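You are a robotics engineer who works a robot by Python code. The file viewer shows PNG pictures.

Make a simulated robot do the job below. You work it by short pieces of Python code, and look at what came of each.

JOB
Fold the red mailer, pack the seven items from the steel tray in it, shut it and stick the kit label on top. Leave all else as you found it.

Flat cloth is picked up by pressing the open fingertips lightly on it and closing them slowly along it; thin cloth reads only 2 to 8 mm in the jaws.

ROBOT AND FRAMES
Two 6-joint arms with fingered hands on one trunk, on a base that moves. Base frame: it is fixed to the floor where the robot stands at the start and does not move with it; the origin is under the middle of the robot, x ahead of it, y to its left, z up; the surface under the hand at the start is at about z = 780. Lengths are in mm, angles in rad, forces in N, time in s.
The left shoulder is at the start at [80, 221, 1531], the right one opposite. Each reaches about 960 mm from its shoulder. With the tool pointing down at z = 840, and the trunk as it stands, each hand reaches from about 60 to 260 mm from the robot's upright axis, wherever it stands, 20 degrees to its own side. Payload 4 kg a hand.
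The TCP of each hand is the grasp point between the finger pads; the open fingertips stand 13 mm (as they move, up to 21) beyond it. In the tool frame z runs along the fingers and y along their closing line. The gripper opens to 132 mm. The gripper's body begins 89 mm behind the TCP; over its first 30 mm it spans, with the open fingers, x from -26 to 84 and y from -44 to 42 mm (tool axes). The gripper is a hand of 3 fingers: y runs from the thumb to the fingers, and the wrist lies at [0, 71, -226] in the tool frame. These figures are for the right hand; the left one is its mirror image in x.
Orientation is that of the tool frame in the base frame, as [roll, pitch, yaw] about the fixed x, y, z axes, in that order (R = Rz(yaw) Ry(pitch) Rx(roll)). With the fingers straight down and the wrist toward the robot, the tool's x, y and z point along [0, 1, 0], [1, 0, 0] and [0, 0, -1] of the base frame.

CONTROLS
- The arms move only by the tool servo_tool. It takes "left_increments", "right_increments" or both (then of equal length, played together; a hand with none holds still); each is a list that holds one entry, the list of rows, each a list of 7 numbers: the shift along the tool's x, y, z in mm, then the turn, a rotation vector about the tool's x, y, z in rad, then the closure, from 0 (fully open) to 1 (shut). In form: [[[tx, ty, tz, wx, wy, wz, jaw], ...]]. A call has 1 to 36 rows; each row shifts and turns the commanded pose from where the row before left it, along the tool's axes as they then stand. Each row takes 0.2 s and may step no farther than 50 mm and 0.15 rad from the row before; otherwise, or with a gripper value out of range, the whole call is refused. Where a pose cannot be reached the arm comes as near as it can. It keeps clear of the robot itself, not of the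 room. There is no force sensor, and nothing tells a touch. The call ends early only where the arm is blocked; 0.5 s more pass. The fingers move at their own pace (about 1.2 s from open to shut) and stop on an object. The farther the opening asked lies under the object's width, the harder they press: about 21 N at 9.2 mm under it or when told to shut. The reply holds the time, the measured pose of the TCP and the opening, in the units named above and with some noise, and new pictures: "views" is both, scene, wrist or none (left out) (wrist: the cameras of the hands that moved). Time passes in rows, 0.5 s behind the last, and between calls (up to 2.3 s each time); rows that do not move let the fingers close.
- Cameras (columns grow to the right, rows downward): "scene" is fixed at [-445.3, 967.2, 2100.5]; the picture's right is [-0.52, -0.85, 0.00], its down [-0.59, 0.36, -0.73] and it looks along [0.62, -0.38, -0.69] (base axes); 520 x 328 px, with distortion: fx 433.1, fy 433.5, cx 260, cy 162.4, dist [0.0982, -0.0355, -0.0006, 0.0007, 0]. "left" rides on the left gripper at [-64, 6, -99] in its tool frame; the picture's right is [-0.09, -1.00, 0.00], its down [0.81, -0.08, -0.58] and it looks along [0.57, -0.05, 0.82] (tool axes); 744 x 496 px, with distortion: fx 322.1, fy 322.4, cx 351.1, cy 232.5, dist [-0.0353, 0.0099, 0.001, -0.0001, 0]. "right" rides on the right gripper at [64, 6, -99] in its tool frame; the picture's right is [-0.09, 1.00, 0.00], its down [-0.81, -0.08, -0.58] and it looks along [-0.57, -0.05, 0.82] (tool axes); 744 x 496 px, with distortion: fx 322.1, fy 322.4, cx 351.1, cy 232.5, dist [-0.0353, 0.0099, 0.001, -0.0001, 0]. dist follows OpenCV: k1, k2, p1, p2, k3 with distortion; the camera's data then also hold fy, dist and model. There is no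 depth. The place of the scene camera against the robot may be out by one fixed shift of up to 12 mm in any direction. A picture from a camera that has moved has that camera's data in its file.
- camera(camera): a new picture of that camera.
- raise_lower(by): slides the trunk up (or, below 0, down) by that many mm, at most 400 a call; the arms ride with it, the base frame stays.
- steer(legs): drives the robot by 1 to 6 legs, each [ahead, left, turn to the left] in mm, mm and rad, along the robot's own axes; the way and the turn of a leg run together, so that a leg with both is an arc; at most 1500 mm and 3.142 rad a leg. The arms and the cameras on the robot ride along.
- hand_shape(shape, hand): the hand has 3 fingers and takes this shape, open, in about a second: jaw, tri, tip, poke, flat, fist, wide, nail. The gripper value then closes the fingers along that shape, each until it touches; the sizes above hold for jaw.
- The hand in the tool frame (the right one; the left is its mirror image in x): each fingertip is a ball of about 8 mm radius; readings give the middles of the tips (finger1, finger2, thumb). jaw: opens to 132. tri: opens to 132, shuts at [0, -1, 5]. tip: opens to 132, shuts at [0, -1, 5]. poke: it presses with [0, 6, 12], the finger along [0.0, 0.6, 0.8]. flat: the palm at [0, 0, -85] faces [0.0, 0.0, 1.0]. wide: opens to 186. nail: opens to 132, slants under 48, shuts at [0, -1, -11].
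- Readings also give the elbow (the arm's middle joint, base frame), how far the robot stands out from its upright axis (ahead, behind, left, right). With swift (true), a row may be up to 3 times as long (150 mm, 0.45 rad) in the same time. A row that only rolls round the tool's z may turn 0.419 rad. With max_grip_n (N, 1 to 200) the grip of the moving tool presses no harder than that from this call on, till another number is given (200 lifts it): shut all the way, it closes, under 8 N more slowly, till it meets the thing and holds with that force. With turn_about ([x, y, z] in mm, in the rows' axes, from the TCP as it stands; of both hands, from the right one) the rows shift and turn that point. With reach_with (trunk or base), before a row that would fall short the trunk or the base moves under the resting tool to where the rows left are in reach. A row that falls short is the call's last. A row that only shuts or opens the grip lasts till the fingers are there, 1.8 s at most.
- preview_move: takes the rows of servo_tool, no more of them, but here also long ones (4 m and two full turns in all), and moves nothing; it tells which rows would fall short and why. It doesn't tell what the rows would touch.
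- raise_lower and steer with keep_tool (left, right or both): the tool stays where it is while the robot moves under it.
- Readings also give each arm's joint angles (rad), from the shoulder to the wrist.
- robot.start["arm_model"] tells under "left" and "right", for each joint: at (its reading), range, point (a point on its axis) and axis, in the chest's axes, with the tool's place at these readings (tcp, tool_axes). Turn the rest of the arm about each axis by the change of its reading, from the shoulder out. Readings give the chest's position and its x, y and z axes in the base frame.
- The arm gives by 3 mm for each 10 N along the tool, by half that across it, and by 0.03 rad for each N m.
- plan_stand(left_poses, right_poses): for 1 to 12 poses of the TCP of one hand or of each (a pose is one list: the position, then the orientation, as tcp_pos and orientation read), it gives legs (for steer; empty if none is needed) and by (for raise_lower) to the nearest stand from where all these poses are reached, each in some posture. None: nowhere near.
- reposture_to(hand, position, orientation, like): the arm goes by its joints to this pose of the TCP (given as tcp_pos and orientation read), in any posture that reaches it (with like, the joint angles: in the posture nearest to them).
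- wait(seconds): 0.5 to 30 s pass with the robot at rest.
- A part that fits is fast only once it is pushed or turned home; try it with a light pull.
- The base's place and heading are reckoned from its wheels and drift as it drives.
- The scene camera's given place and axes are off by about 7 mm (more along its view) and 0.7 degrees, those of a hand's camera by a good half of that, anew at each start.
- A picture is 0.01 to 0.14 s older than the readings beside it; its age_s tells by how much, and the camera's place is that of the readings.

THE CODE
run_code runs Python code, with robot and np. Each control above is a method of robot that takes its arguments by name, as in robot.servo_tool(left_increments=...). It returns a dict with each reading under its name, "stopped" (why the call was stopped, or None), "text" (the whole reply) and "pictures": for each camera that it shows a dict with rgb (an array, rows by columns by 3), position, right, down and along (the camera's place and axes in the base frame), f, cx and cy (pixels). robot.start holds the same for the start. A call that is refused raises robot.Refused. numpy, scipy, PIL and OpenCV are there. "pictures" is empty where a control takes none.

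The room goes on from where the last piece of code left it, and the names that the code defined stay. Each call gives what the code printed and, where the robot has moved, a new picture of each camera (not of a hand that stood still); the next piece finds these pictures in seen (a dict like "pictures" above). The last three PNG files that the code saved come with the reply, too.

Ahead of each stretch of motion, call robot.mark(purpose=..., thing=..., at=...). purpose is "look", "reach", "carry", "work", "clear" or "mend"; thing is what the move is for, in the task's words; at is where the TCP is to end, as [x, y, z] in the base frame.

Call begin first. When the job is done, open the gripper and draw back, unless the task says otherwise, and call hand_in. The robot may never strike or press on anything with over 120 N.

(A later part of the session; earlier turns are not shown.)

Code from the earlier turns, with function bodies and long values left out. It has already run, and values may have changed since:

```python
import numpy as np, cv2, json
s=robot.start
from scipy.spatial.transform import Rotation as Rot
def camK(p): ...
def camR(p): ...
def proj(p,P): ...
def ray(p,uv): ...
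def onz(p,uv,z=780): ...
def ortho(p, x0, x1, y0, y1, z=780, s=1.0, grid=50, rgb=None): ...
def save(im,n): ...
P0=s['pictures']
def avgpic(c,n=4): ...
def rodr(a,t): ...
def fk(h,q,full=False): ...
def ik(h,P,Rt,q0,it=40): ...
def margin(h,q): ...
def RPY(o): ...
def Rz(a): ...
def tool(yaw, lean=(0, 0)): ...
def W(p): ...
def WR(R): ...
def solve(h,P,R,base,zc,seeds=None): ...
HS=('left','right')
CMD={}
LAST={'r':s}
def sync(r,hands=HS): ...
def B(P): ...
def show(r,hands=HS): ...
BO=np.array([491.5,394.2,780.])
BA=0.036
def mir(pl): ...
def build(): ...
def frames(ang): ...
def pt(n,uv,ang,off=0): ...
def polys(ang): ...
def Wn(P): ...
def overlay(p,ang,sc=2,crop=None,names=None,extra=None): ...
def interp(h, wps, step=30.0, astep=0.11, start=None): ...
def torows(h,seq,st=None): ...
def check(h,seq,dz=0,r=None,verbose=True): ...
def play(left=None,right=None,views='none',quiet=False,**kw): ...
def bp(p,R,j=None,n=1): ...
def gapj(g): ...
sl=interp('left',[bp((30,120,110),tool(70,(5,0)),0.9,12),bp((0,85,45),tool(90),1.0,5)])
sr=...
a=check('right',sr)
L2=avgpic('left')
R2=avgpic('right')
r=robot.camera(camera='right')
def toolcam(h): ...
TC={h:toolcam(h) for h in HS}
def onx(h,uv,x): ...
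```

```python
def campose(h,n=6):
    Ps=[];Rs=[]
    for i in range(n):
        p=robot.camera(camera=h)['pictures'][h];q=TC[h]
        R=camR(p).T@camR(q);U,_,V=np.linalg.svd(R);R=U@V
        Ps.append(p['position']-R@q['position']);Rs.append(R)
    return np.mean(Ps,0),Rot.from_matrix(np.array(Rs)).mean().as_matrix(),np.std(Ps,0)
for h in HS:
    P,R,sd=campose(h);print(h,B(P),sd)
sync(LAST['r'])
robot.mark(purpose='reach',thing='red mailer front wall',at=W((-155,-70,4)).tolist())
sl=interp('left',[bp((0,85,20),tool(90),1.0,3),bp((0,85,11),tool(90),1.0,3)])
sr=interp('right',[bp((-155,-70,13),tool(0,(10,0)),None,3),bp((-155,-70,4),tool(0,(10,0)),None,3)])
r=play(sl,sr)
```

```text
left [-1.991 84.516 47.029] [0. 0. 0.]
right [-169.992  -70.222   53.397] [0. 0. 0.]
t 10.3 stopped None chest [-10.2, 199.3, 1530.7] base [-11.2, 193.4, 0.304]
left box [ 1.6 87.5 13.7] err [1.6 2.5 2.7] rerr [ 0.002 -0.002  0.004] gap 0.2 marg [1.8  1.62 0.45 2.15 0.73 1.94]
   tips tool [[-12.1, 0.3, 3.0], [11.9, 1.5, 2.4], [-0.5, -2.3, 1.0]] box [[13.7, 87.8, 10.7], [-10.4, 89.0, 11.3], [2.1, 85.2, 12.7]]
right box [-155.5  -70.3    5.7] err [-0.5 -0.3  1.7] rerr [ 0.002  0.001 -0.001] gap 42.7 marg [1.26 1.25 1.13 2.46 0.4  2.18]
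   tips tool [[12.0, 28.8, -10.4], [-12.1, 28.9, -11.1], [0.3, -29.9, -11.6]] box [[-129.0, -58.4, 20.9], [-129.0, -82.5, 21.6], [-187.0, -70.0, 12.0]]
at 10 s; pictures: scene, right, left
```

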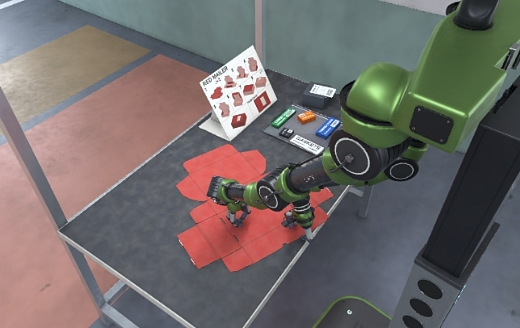

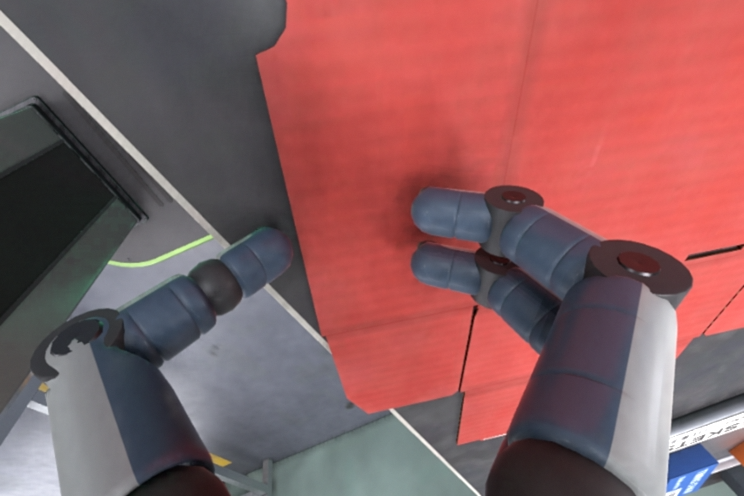

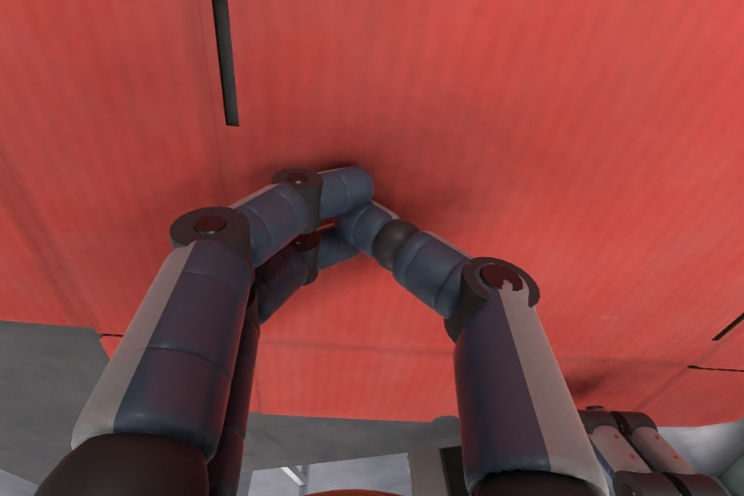

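```python
robot.mark(purpose='work',thing='red mailer front wall',at=W((-152,-70,1.5)).tolist())
r=play(None,interp('right',[bp((-153,-70,1.5),tool(0,(10,0)),None,2)]))
R3=avgpic('right')
save(cv2.resize(R3['rgb'][170:330,190:430],None,fx=6,fy=6,interpolation=cv2.INTER_CUBIC),'a.png')
print([B(x) for x in onz(R3,[(257,54),(290,200),(324,335)],782)],B(campose('right',1)[0]))
```

```text
t 11.2 stopped None chest [-10.3, 199.4, 1530.7] base [-11.1, 193.4, 0.304]
right box [-154.4  -71.2    3.6] err [-1.4 -1.2  2.1] rerr [ 0.004  0.001 -0.001] gap 42.8 marg [1.26 1.26 1.11 2.47 0.41 2.19]
   tips tool [[12.0, 28.8, -10.4], [-12.1, 28.9, -11.1], [0.3, -29.9, -11.6]] box [[-127.8, -59.3, 18.9], [-127.8, -83.4, 19.5], [-185.8, -70.9, 9.9]]
[array([-173.   ,  -15.862,    2.   ]), array([-173.058,  -60.511,    2.   ]), array([-171.842, -133.775,    2.   ])] [-155.327  -72.423    3.818]
at 11 s; pictures: scene, a.png
```

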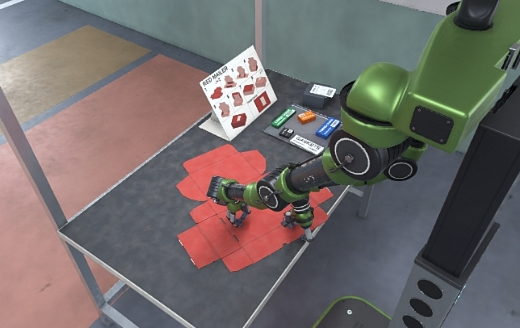

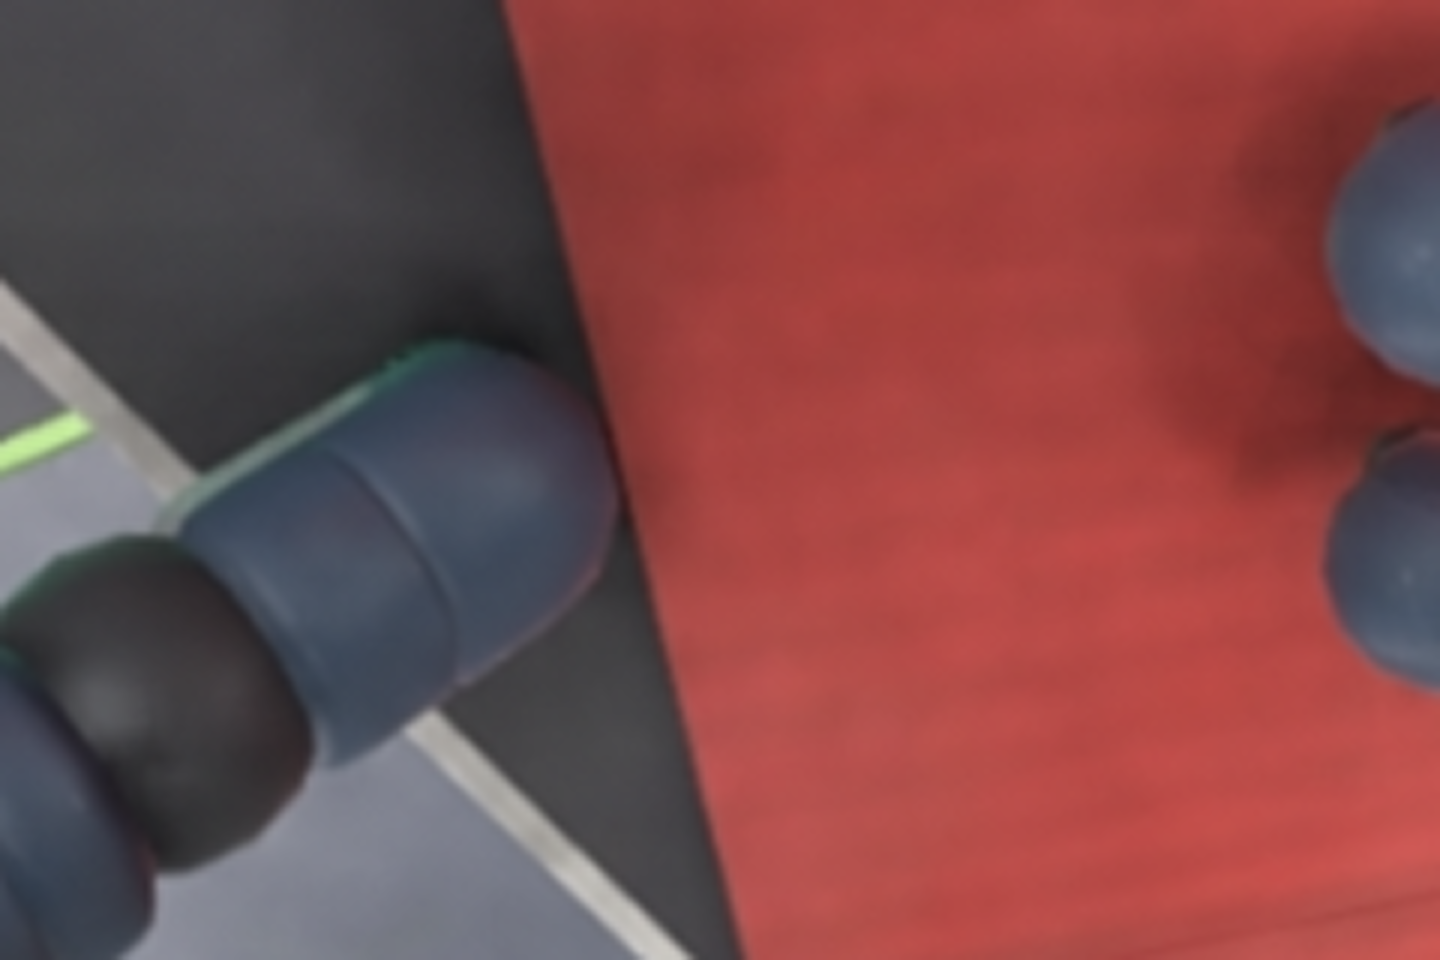

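```python
r=play(None,interp('right',[bp((-151,-70,-1),tool(0,(10,0)),None,2)]))
R3=avgpic('right')
save(cv2.resize(R3['rgb'][170:330,190:430],None,fx=6,fy=6,interpolation=cv2.INTER_CUBIC),'a.png')
print(B(campose('right',1)[0]))
```

```text
t 12.2 stopped None chest [-10.7, 199.2, 1530.7] base [-11.1, 193.4, 0.304]
right box [-152.6  -70.9    3.3] err [-1.6 -0.9  4.3] rerr [-0.002  0.004  0.002] gap 42.4 marg [1.26 1.26 1.1  2.47 0.4  2.19]
   tips tool [[12.0, 28.8, -10.4], [-12.1, 28.9, -11.1], [0.3, -29.9, -11.6]] box [[-126.1, -58.8, 18.4], [-126.0, -82.9, 19.2], [-184.1, -70.6, 9.7]]
[-153.699  -70.556    3.799]
at 12 s; pictures: scene, a.png
```

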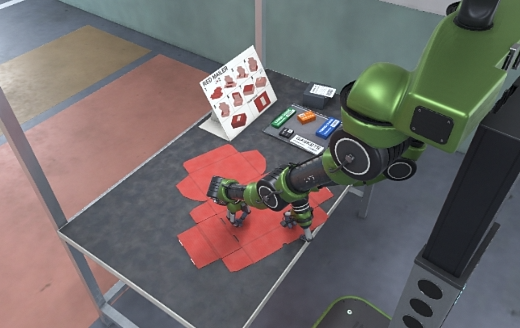

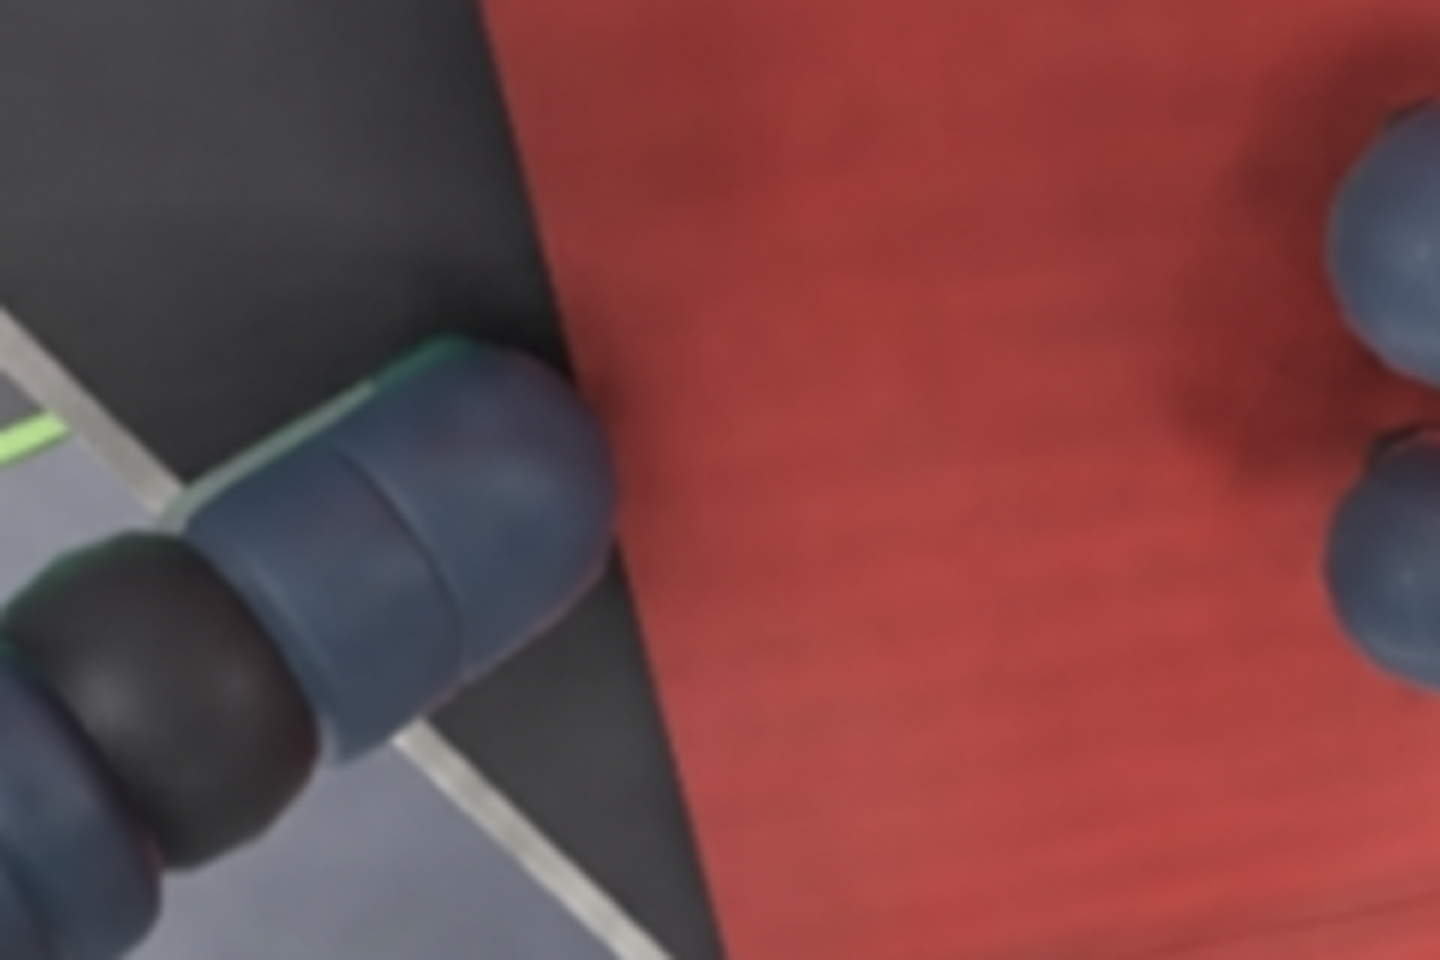

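```python
Rf=tool(0,(10,0))
def arcF(th,u0=-139.5,z0=1.5,R=81.): 
    t=np.radians(th);return (u0+R*(1-np.cos(t)),-70,z0+R*np.sin(t))
robot.mark(purpose='work',thing='red mailer front wall',at=W(arcF(12)).tolist())
r=play(None,interp('right',[bp((-139.5,-70,-0.5),Rf,None,4),bp(arcF(2),Rf,None,1),bp(arcF(6),Rf,None,1),bp(arcF(12),Rf,None,2)]))
R3=avgpic('right');L3=avgpic('left')
save(overlay(R3,{'front':12}),'a.png');save(overlay(L3,{'front':12},3,(150,280,744,496)),'b.png')
```

```text
t 14.4 stopped None chest [-7.8, 198.6, 1530.9] base [-11.0, 193.4, 0.304]
right box [-136.6  -70.    19.6] err [ 1.1 -0.   1.3] rerr [-0.004 -0.001  0.   ] gap 41.6 marg [1.29 1.26 1.16 2.48 0.35 2.19]
   tips tool [[12.0, 28.8, -10.4], [-12.1, 28.9, -11.1], [0.2, -29.0, -11.7]] box [[-110.1, -58.0, 34.8], [-110.1, -82.1, 35.6], [-167.2, -69.8, 26.1]]
at 14 s; pictures: scene, right, a.png, b.png
```

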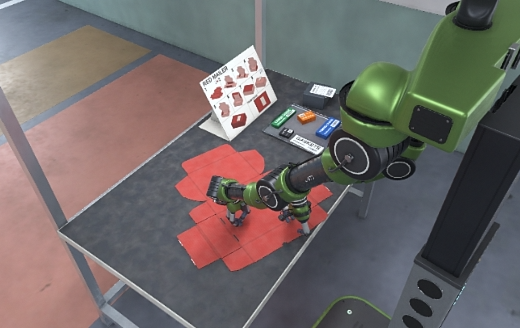

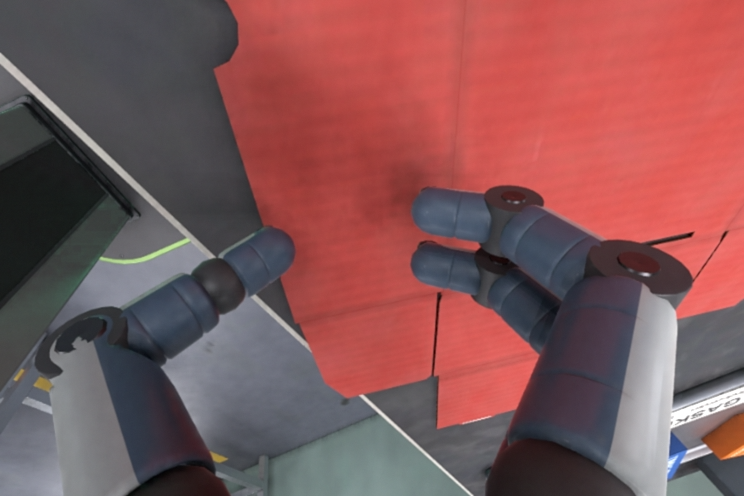

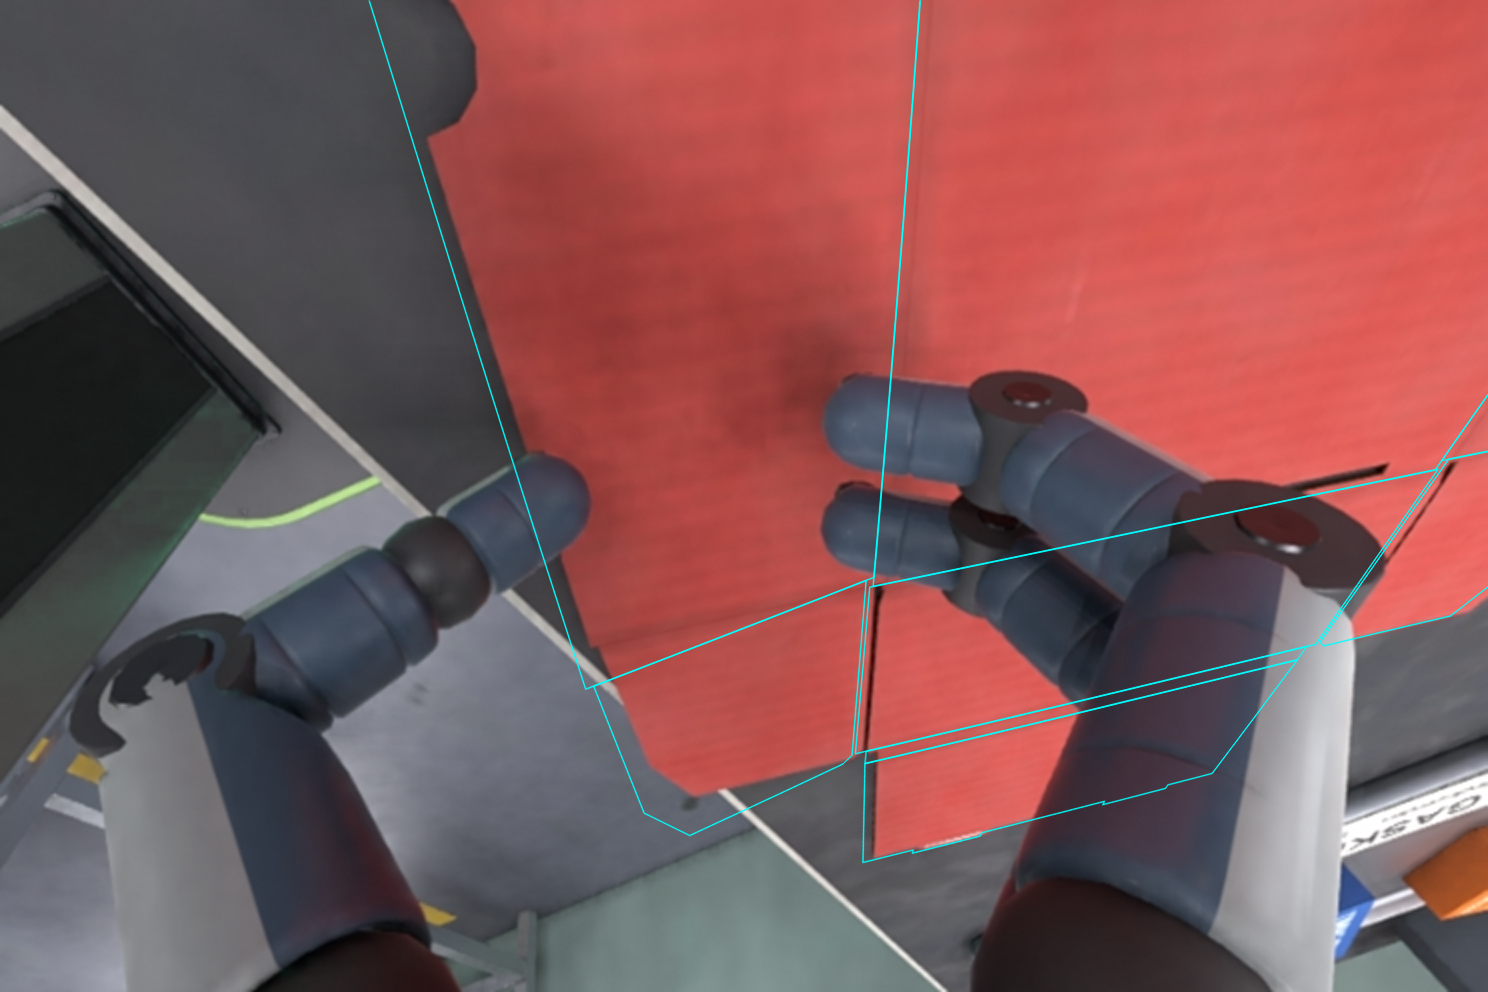

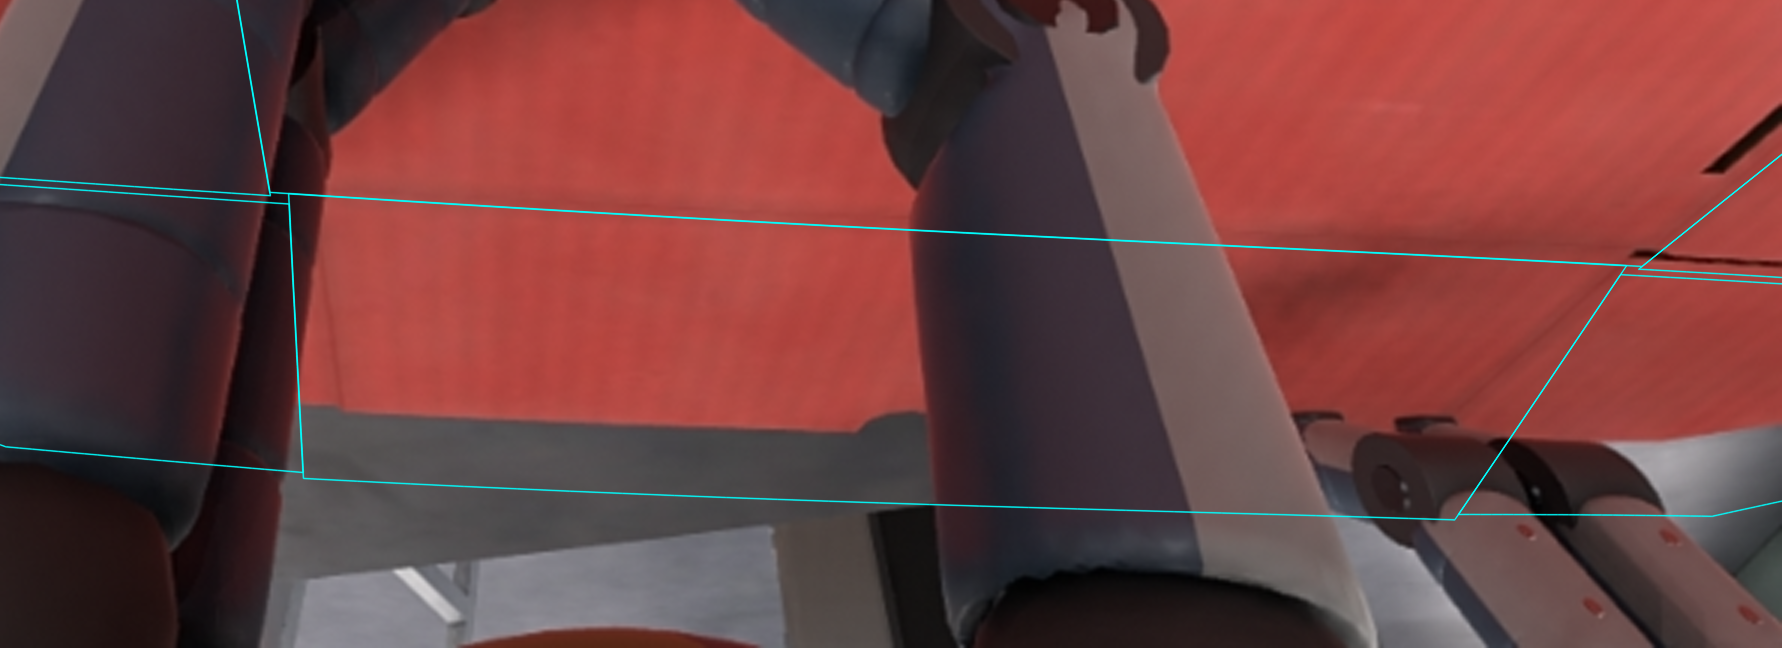

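```python
L3=avgpic('left',8);R3=avgpic('right',8)
def zoom(p,x0,y0,x1,y1,f,gamma=1.0):
    im=cv2.resize(p['rgb'][y0:y1,x0:x1],None,fx=f,fy=f,interpolation=cv2.INTER_CUBIC)
    if gamma!=1: im=(255*(im/255.)**gamma).astype(np.uint8)
    im=np.ascontiguousarray(im)
    st=10 if f>=5 else 20
    for x in range((x0//st+1)*st,x1,st):
        c=int((x-x0+0.5)*f);cv2.line(im,(c,0),(c,6),(255,255,0),1);cv2.putText(im,str(x),(c-12,18),0,0.36,(255,255,0),1)
    for y in range((y0//st+1)*st,y1,st):
        c=int((y-y0+0.5)*f);cv2.line(im,(0,c),(6,c),(255,255,0),1);cv2.putText(im,str(y),(8,c+4),0,0.36,(255,255,0),1)
    return im
save(zoom(L3,200,60,270,140,12,0.6),'a.png');save(zoom(L3,560,390,680,470,10,0.7),'b.png');save(zoom(R3,630,215,744,285,11,0.6),'c.png')
print(B(L3['position']),B(R3['position']))
```

```text
[ 66.842  91.654 112.7  ] [-148.44    -6.762  118.4  ]
at 14 s; pictures: a.png, b.png, c.png
```

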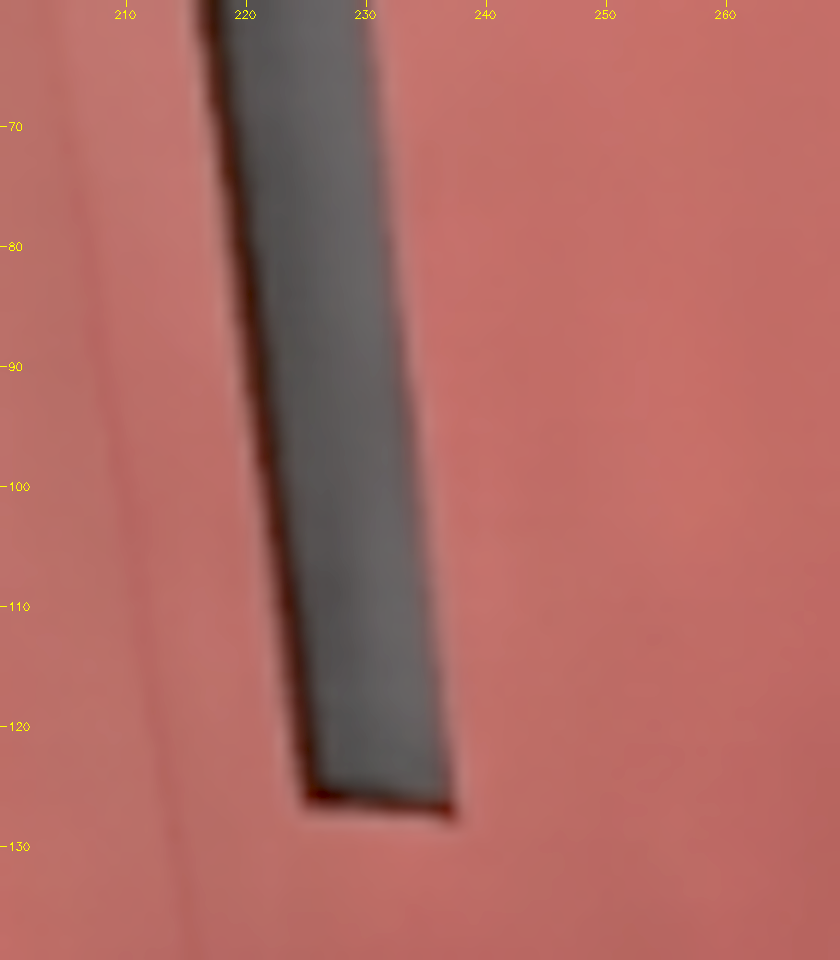

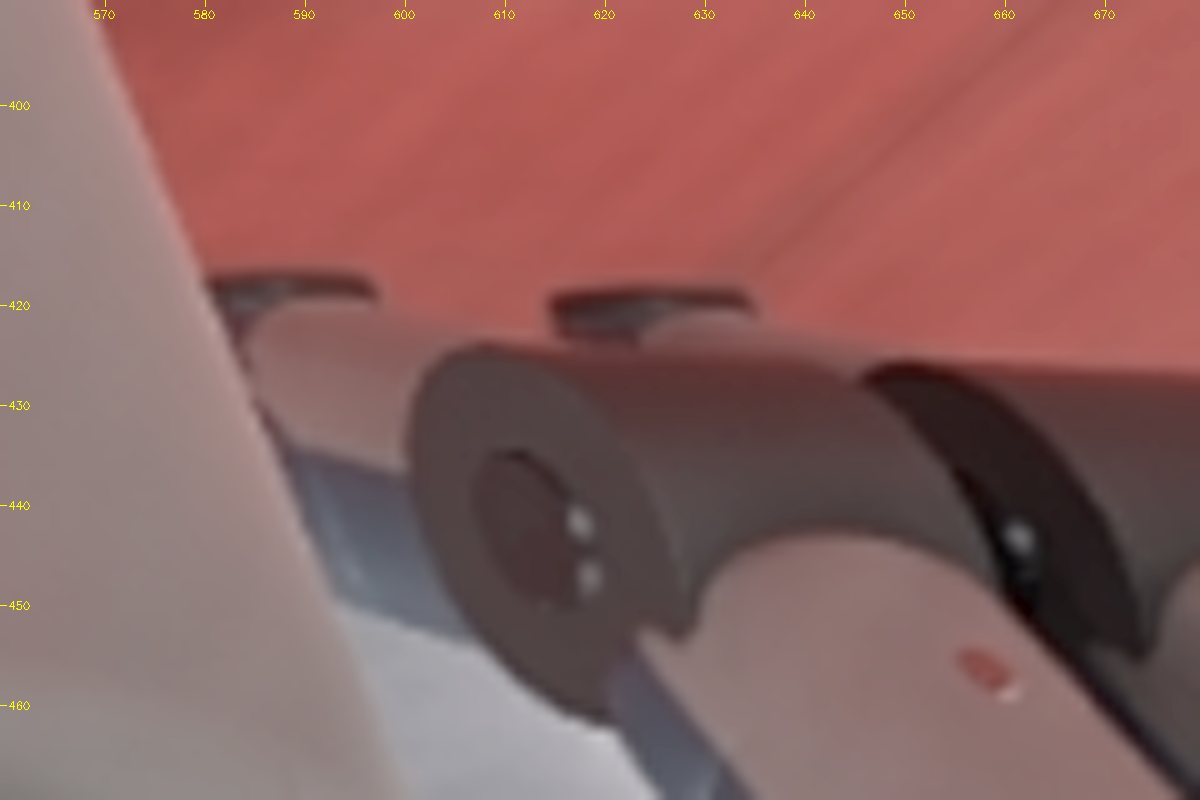

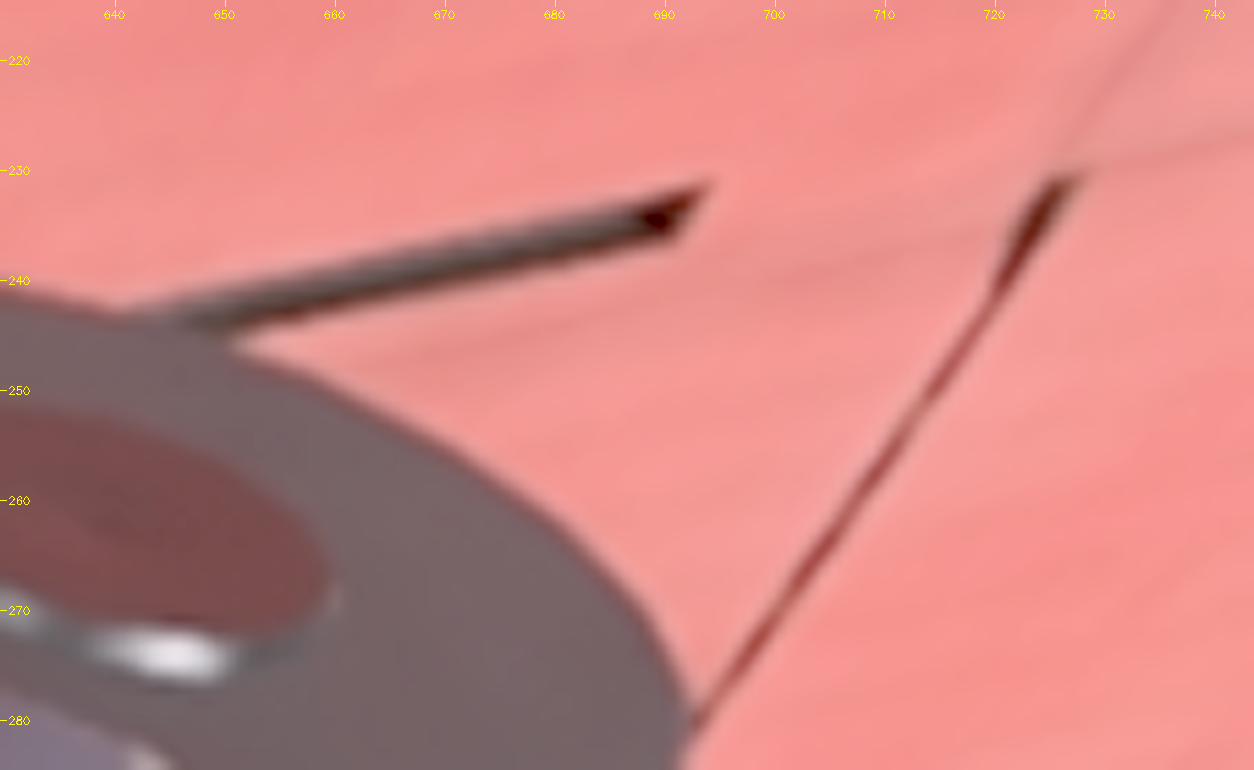

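```python
from scipy.optimize import least_squares
def fit(obs,ang,free=(),pose=True,apply=False):
    # obs: (pic,panel,(u,v),(col,row)[,off])
    global BO,BA
    x0=np.r_[[BO[0],BO[1],BA*100] if pose else [],[ang.get(n,0) for n in free]]
    def un(x):
        if pose: o=np.array([x[0],x[1],BO[2]]);a=x[2]/100;y=x[3:]
        else: o,a,y=BO,BA,x
        A=dict(ang);A.update(dict(zip(free,y)));return o,a,A
    def res(x):
        o,a,A=un(x);T=frames(A);out=[]
        for ob in obs:
            p,n,uv,px=ob[:4];R,t=T[n];P=R@np.array([uv[0],uv[1],ob[4] if len(ob)>4 else 0.])+t
            out+=list(proj(p,o+Rz(a)@P)[0]-px)
        return np.array(out)
    so=least_squares(res,x0,loss='soft_l1');o,a,A=un(so.x)
    print('BO',o.round(1),'BA %.4f'%a,{n:round(A[n],1) for n in free},'res',res(so.x).round(1))
    if apply: BO,BA=o,a
    return A
save(zoom(R3,190,40,500,440,3),'a.png')
print([B(x).round(1) for x in onz(R3,[(214,68),(263,225),(296,324),(437,294),(438,429),(694,231),(728,230),(462,30)],782)])
print(B(campose('right',1)[0]),B(CMD['right'][0]))
```

```text
[array([-172.2,  -17.9,    2. ]), array([-171.4,  -77.2,    2. ]), array([-169.8, -140.7,    2. ]), array([ -91.9, -139.5,    2. ]), array([ -79.2, -308.9,    2. ]), array([  69.1, -131.4,    2. ]), array([  96.5, -136.4,    2. ]), array([-90.8, -15.7,   2. ])]
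[-139.089  -70.841   20.856] [-137.73   -70.      18.341]
at 14 s; pictures: a.png
```

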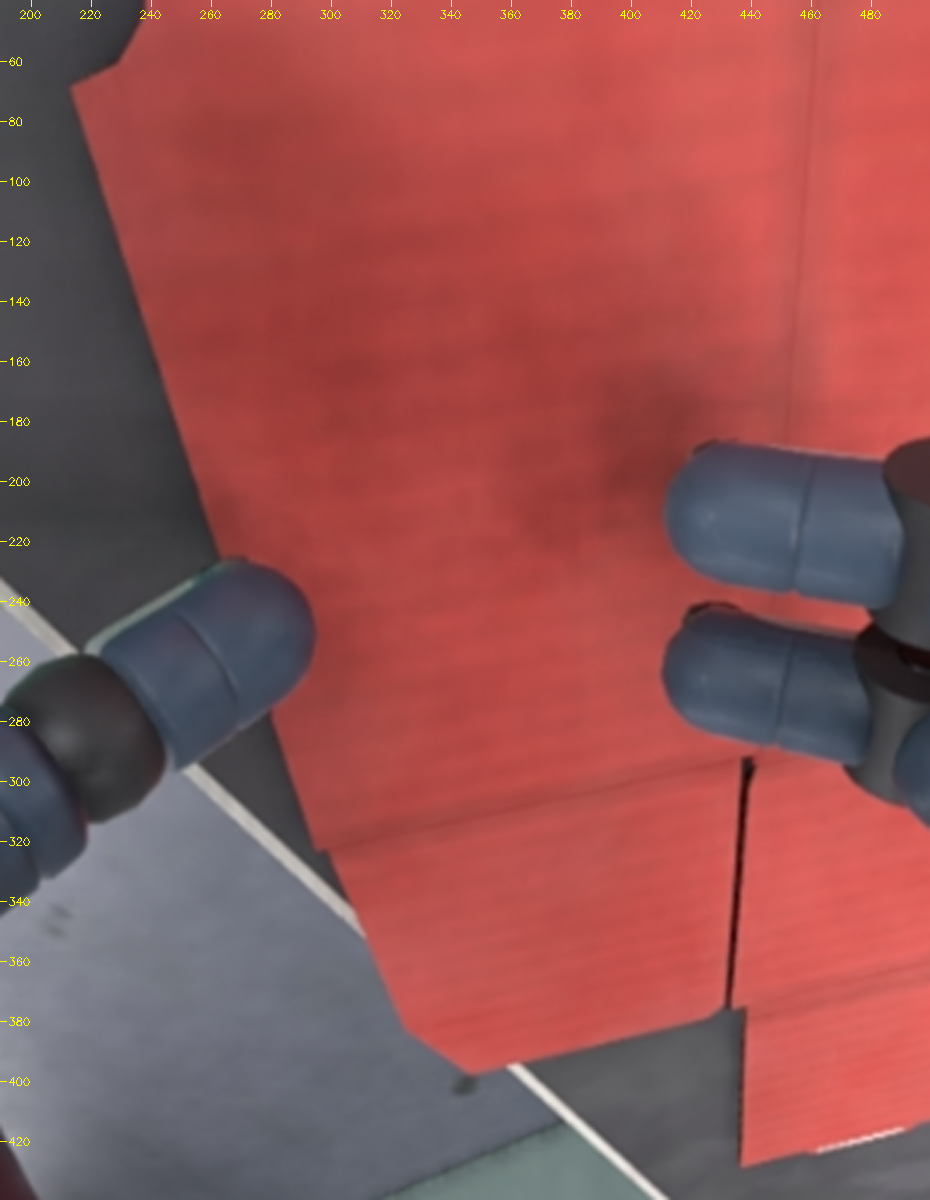

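```python
def tp(pt_tool,p,R,j=None,n=1):
    # put the tool point at box position p
    return bp(np.array(p,float)-R@np.array(pt_tool,float),R,j,n)
NT=(0,-29.6,-1.5)
Rf=tool(1,(30,0))
def arcF(th,pre):
    t=np.radians(th);R=81.3-pre;return (-88-R*np.cos(t),-70,-1.7+R*np.sin(t))
robot.mark(purpose='mend',thing='red mailer front wall',at=W((-150,-70,10)).tolist())
sl=interp('left',[bp((0,82,28),tool(90),1.0,1),bp((5,62,28),tool(90),0.0,5),bp((5,60,22),tool(90),0,1),bp((5,60,8.5),tool(90),0,3)])
sr=interp('right',[tp(NT,(-177,-70,8),Rf,None,7),tp(NT,(-176,-70,-4.7),Rf,None,3)])
check('right',sr);check('left',sl)
r=play(sl,sr)
robot.mark(purpose='work',thing='red mailer front wall',at=W((-135,-70,45)).tolist())
r=play(None,interp('right',[tp(NT,(-165.5,-70,-4.7),Rf,None,4),tp(NT,(-165.3,-70,-4.7),Rf,None,1)]),views='wrist')
Ra=r['pictures']['right']
r=play(None,interp('right',[tp(NT,arcF(a,4+a/20),Rf) for a in(1,3,6,10,15,20,25)]))
R3=avgpic('right');L3=avgpic('left')
save(Ra['rgb'],'a.png');save(overlay(L3,{'front':25},2),'b.png')
```

```text
right rows 10 min margin 0.39 at 0 end 0.63 q [-0.78 -0.01  0.    1.29  0.15 -1.37  1.  ]
left rows 10 min margin -0.00 at 9 end -0.00 q [-0.12  0.67  0.    0.21  0.77 -1.14  0.99]
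t 17.0 stopped None chest [-11.8, 198.3, 1530.6] base [-11.3, 193.3, 0.304]
left box [ 9.2 60.7 13.7] err [4.2 0.7 5.2] rerr [ 0.002 -0.007  0.002] gap 131.7 marg [1.75 1.58 0.36 2.12 0.79 1.94]
   tips tool [[-12.0, 75.4, 4.5], [11.7, 77.4, 4.8], [0.2, -76.5, 3.9]] box [[21.1, 136.1, 9.4], [-2.6, 138.1, 8.9], [9.1, -15.8, 9.7]]
right box [-151.1  -69.9   12.6] err [-1.5 -0.4  3.8] rerr [0.003 0.003 0.   ] gap 41.7 marg [1.08 1.13 1.25 2.71 0.62 2.  ]
   tips tool [[12.0, 28.8, -10.4], [-12.1, 28.9, -11.1], [0.0, -27.8, -13.2]] box [[-131.5, -57.5, 35.9], [-131.4, -81.6, 36.7], [-181.8, -70.4, 10.2]]
t 18.7 stopped None chest [-12.5, 197.7, 1531.4] base [-11.2, 193.4, 0.304]
right box [-142.6  -68.8   14.4] err [-3.6  0.7  5.6] rerr [-0.002  0.012  0.005] gap 45.0 marg [1.11 1.14 1.26 2.71 0.6  2.03]
   tips tool [[12.0, 28.8, -10.4], [-12.1, 28.9, -11.1], [0.0, -31.3, -12.2]] box [[-122.8, -56.2, 37.4], [-122.6, -80.3, 38.3], [-175.8, -69.5, 9.7]]
t 20.7 stopped None chest [-9.9, 197.5, 1530.7] base [-11.0, 193.4, 0.304]
right box [-130.9  -70.9   45.6] err [-0.4 -1.4  1.7] rerr [-0.001 -0.001  0.001] gap 42.6 marg [1.13 1.12 1.14 2.72 0.51 2.03]
   tips tool [[12.0, 28.8, -10.4], [-12.1, 28.9, -11.1], [0.2, -29.9, -12.3]] box [[-111.4, -58.4, 68.9], [-111.3, -82.5, 69.8], [-163.0, -71.3, 41.3]]
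at 21 s; pictures: scene, right, left, a.png, b.png
```

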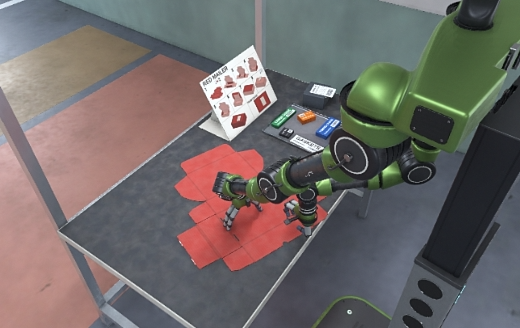

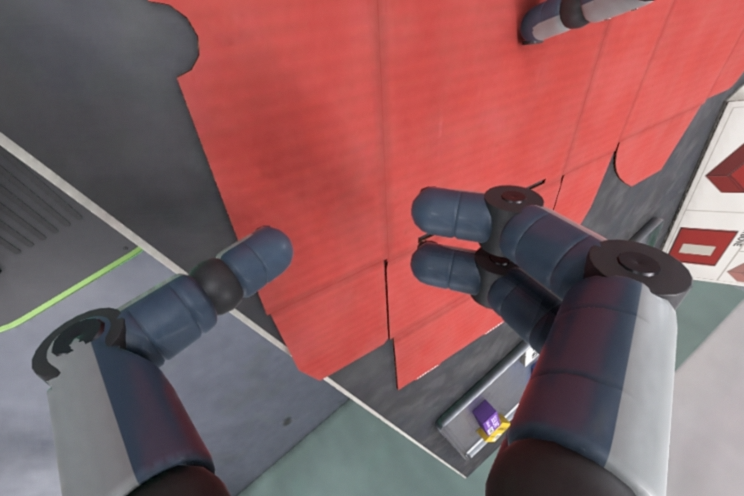

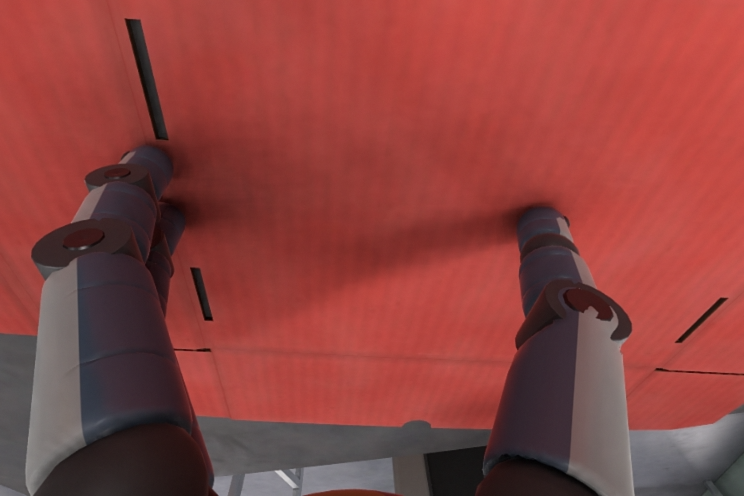

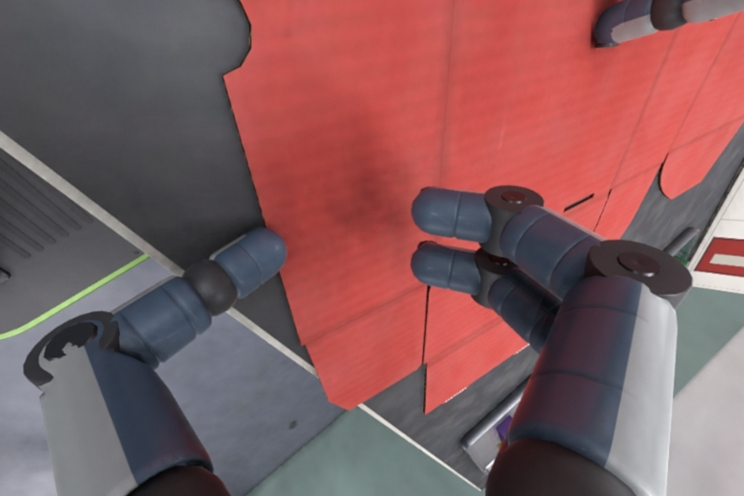

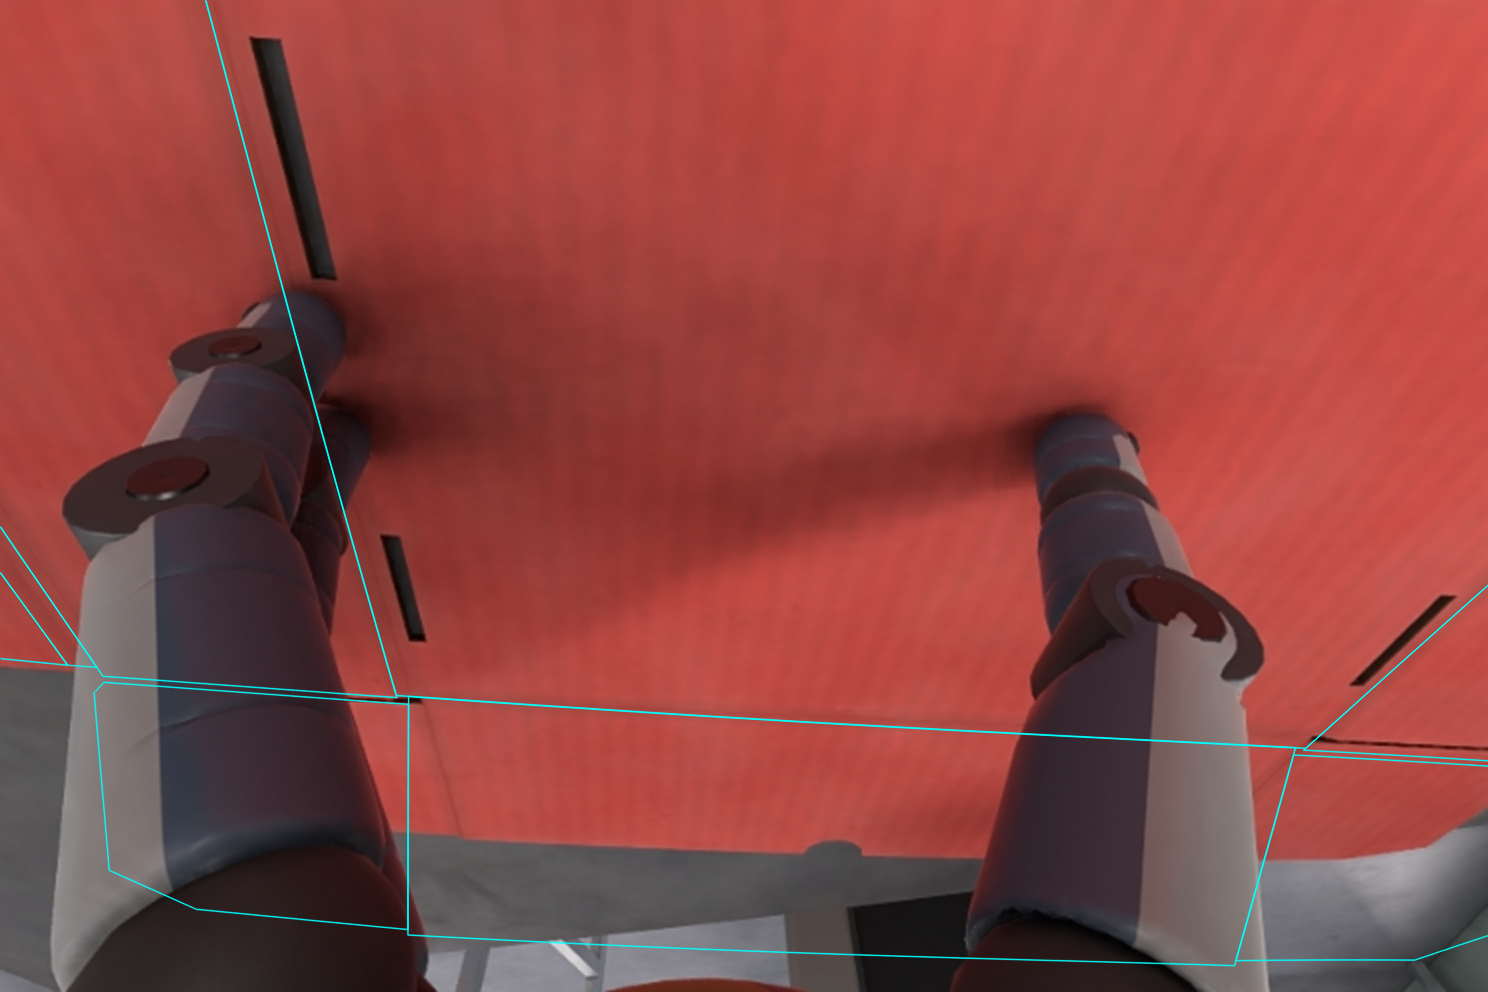

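```python
robot.mark(purpose='mend',thing='red mailer',at=W((-47,38,8.5)).tolist())
Rf=tool(1,(30,0))
TB=(0.,-32.,-11.6)   # thumb ball at gap 47
sl=interp('left',[bp((-47,38,9.0),tool(90),0,7)])
sr=interp('right',[tp(TB,(-238,-105,30),Rf,gapj(46),7)])
check('right',sr);check('left',sl)
r=play(sl,sr)
R4=avgpic('right');L4=avgpic('left')
```

```text
right rows 7 min margin 0.52 at 0 end 0.56 q [-0.88 -0.19  0.    1.54  0.16 -1.44  1.11]
left rows 7 min margin 0.37 at 0 end 0.67 q [-0.15  0.31  0.    0.84  0.72 -1.33  1.21]
t 22.7 stopped None chest [-7.9, 198.4, 1531.2] base [-11.1, 193.4, 0.304]
left box [-40.1  40.   14. ] err [6.9 2.  5. ] rerr [ 0.007 -0.014  0.004] gap 130.7 marg [1.72 1.44 0.87 2.15 0.66 1.78]
   tips tool [[-11.9, 74.4, 4.6], [11.3, 73.7, 5.9], [0.2, -74.5, 3.4]] box [[-28.4, 114.4, 10.1], [-51.6, 113.7, 8.4], [-40.0, -34.5, 10.1]]
right box [-203.3 -103.7   37.5] err [1.2 0.8 1.5] rerr [-0.004 -0.003  0.   ] gap 45.3 marg [0.98 0.96 1.   2.71 0.56 1.88]
   tips tool [[11.8, 30.1, -11.0], [-12.0, 30.5, -11.0], [-0.1, -32.3, -12.6]] box [[-183.0, -91.2, 62.0], [-182.2, -115.0, 62.5], [-237.5, -104.3, 32.2]]
at 23 s; pictures: scene, right, left
```

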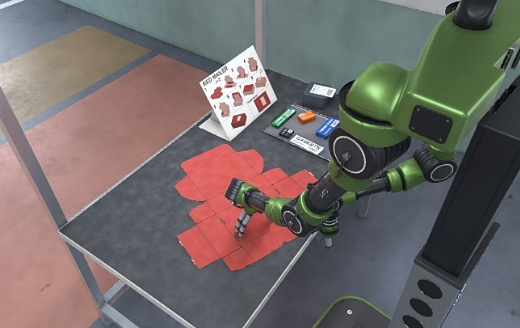

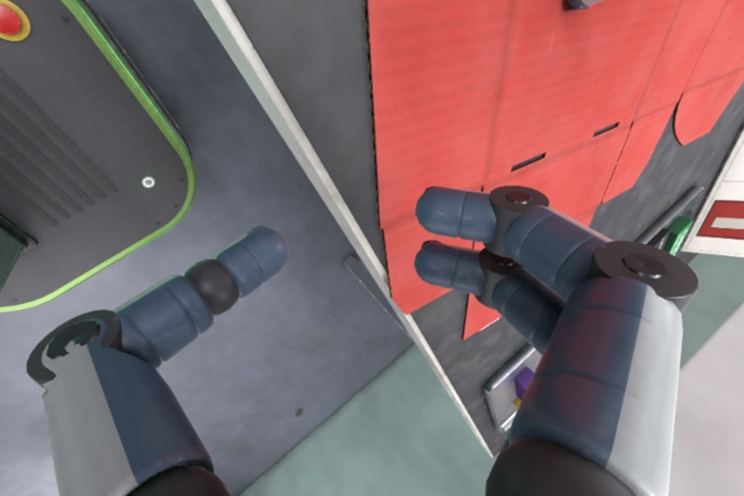

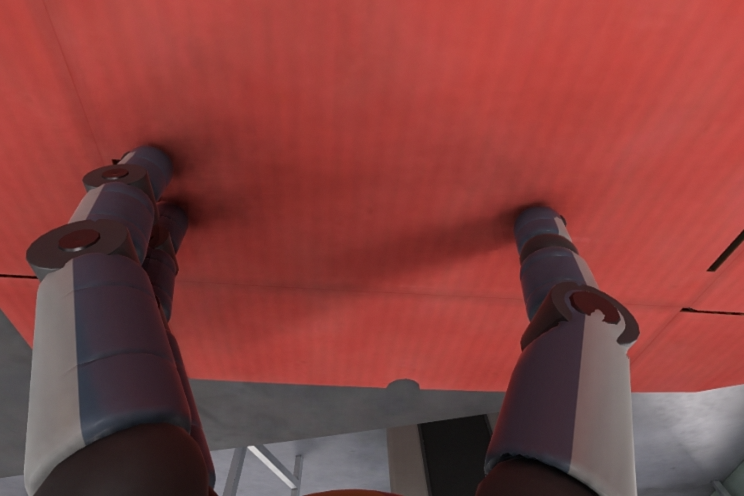

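```python
S4=avgpic('scene',6)
save(overlay(R4,{},3,(300,0,744,400)),'a.png');save(overlay(L4,{},2,(0,200,744,496)),'b.png');save(overlay(S4,{},7,(165,135,345,285)),'c.png')
print([B(x).round(1) for x in onz(R4,[(368,10),(380,230),(464,339),(511,170),(546,152),(594,135),(619,122)],782)])
print([B(x).round(1) for x in onz(R4,[(212,0),(330,176),(490,445)],780)])
print([B(x).round(1) for x in onz(L4,[(385,387),(420,389),(682,310),(708,270),(101,160),(45,0)],782)])
```

```text
[array([-169.9,  -40.6,    2. ]), array([-167.3, -143.3,    2. ]), array([ -72.7, -311.8,    2. ]), array([ -59.6, -137.8,    2. ]), array([ -22.7, -134.2,    2. ]), array([  40.1, -135.6,    2. ]), array([  75.7, -132.3,    2. ])]
[array([-225.2,  -34.1,    0. ]), array([-192.8, -103.4,    0. ]), array([  88.5, -782.4,    0. ])]
[array([-171.1,    6. ,    2. ]), array([-171.4,  -16.9,    2. ]), array([ -86. , -138.2,    2. ]), array([ -58.9, -131.8,    2. ]), array([-30.5, 135.8,   2. ]), array([ 19. , 135.8,   2. ])]
at 23 s; pictures: a.png, b.png, c.png
```

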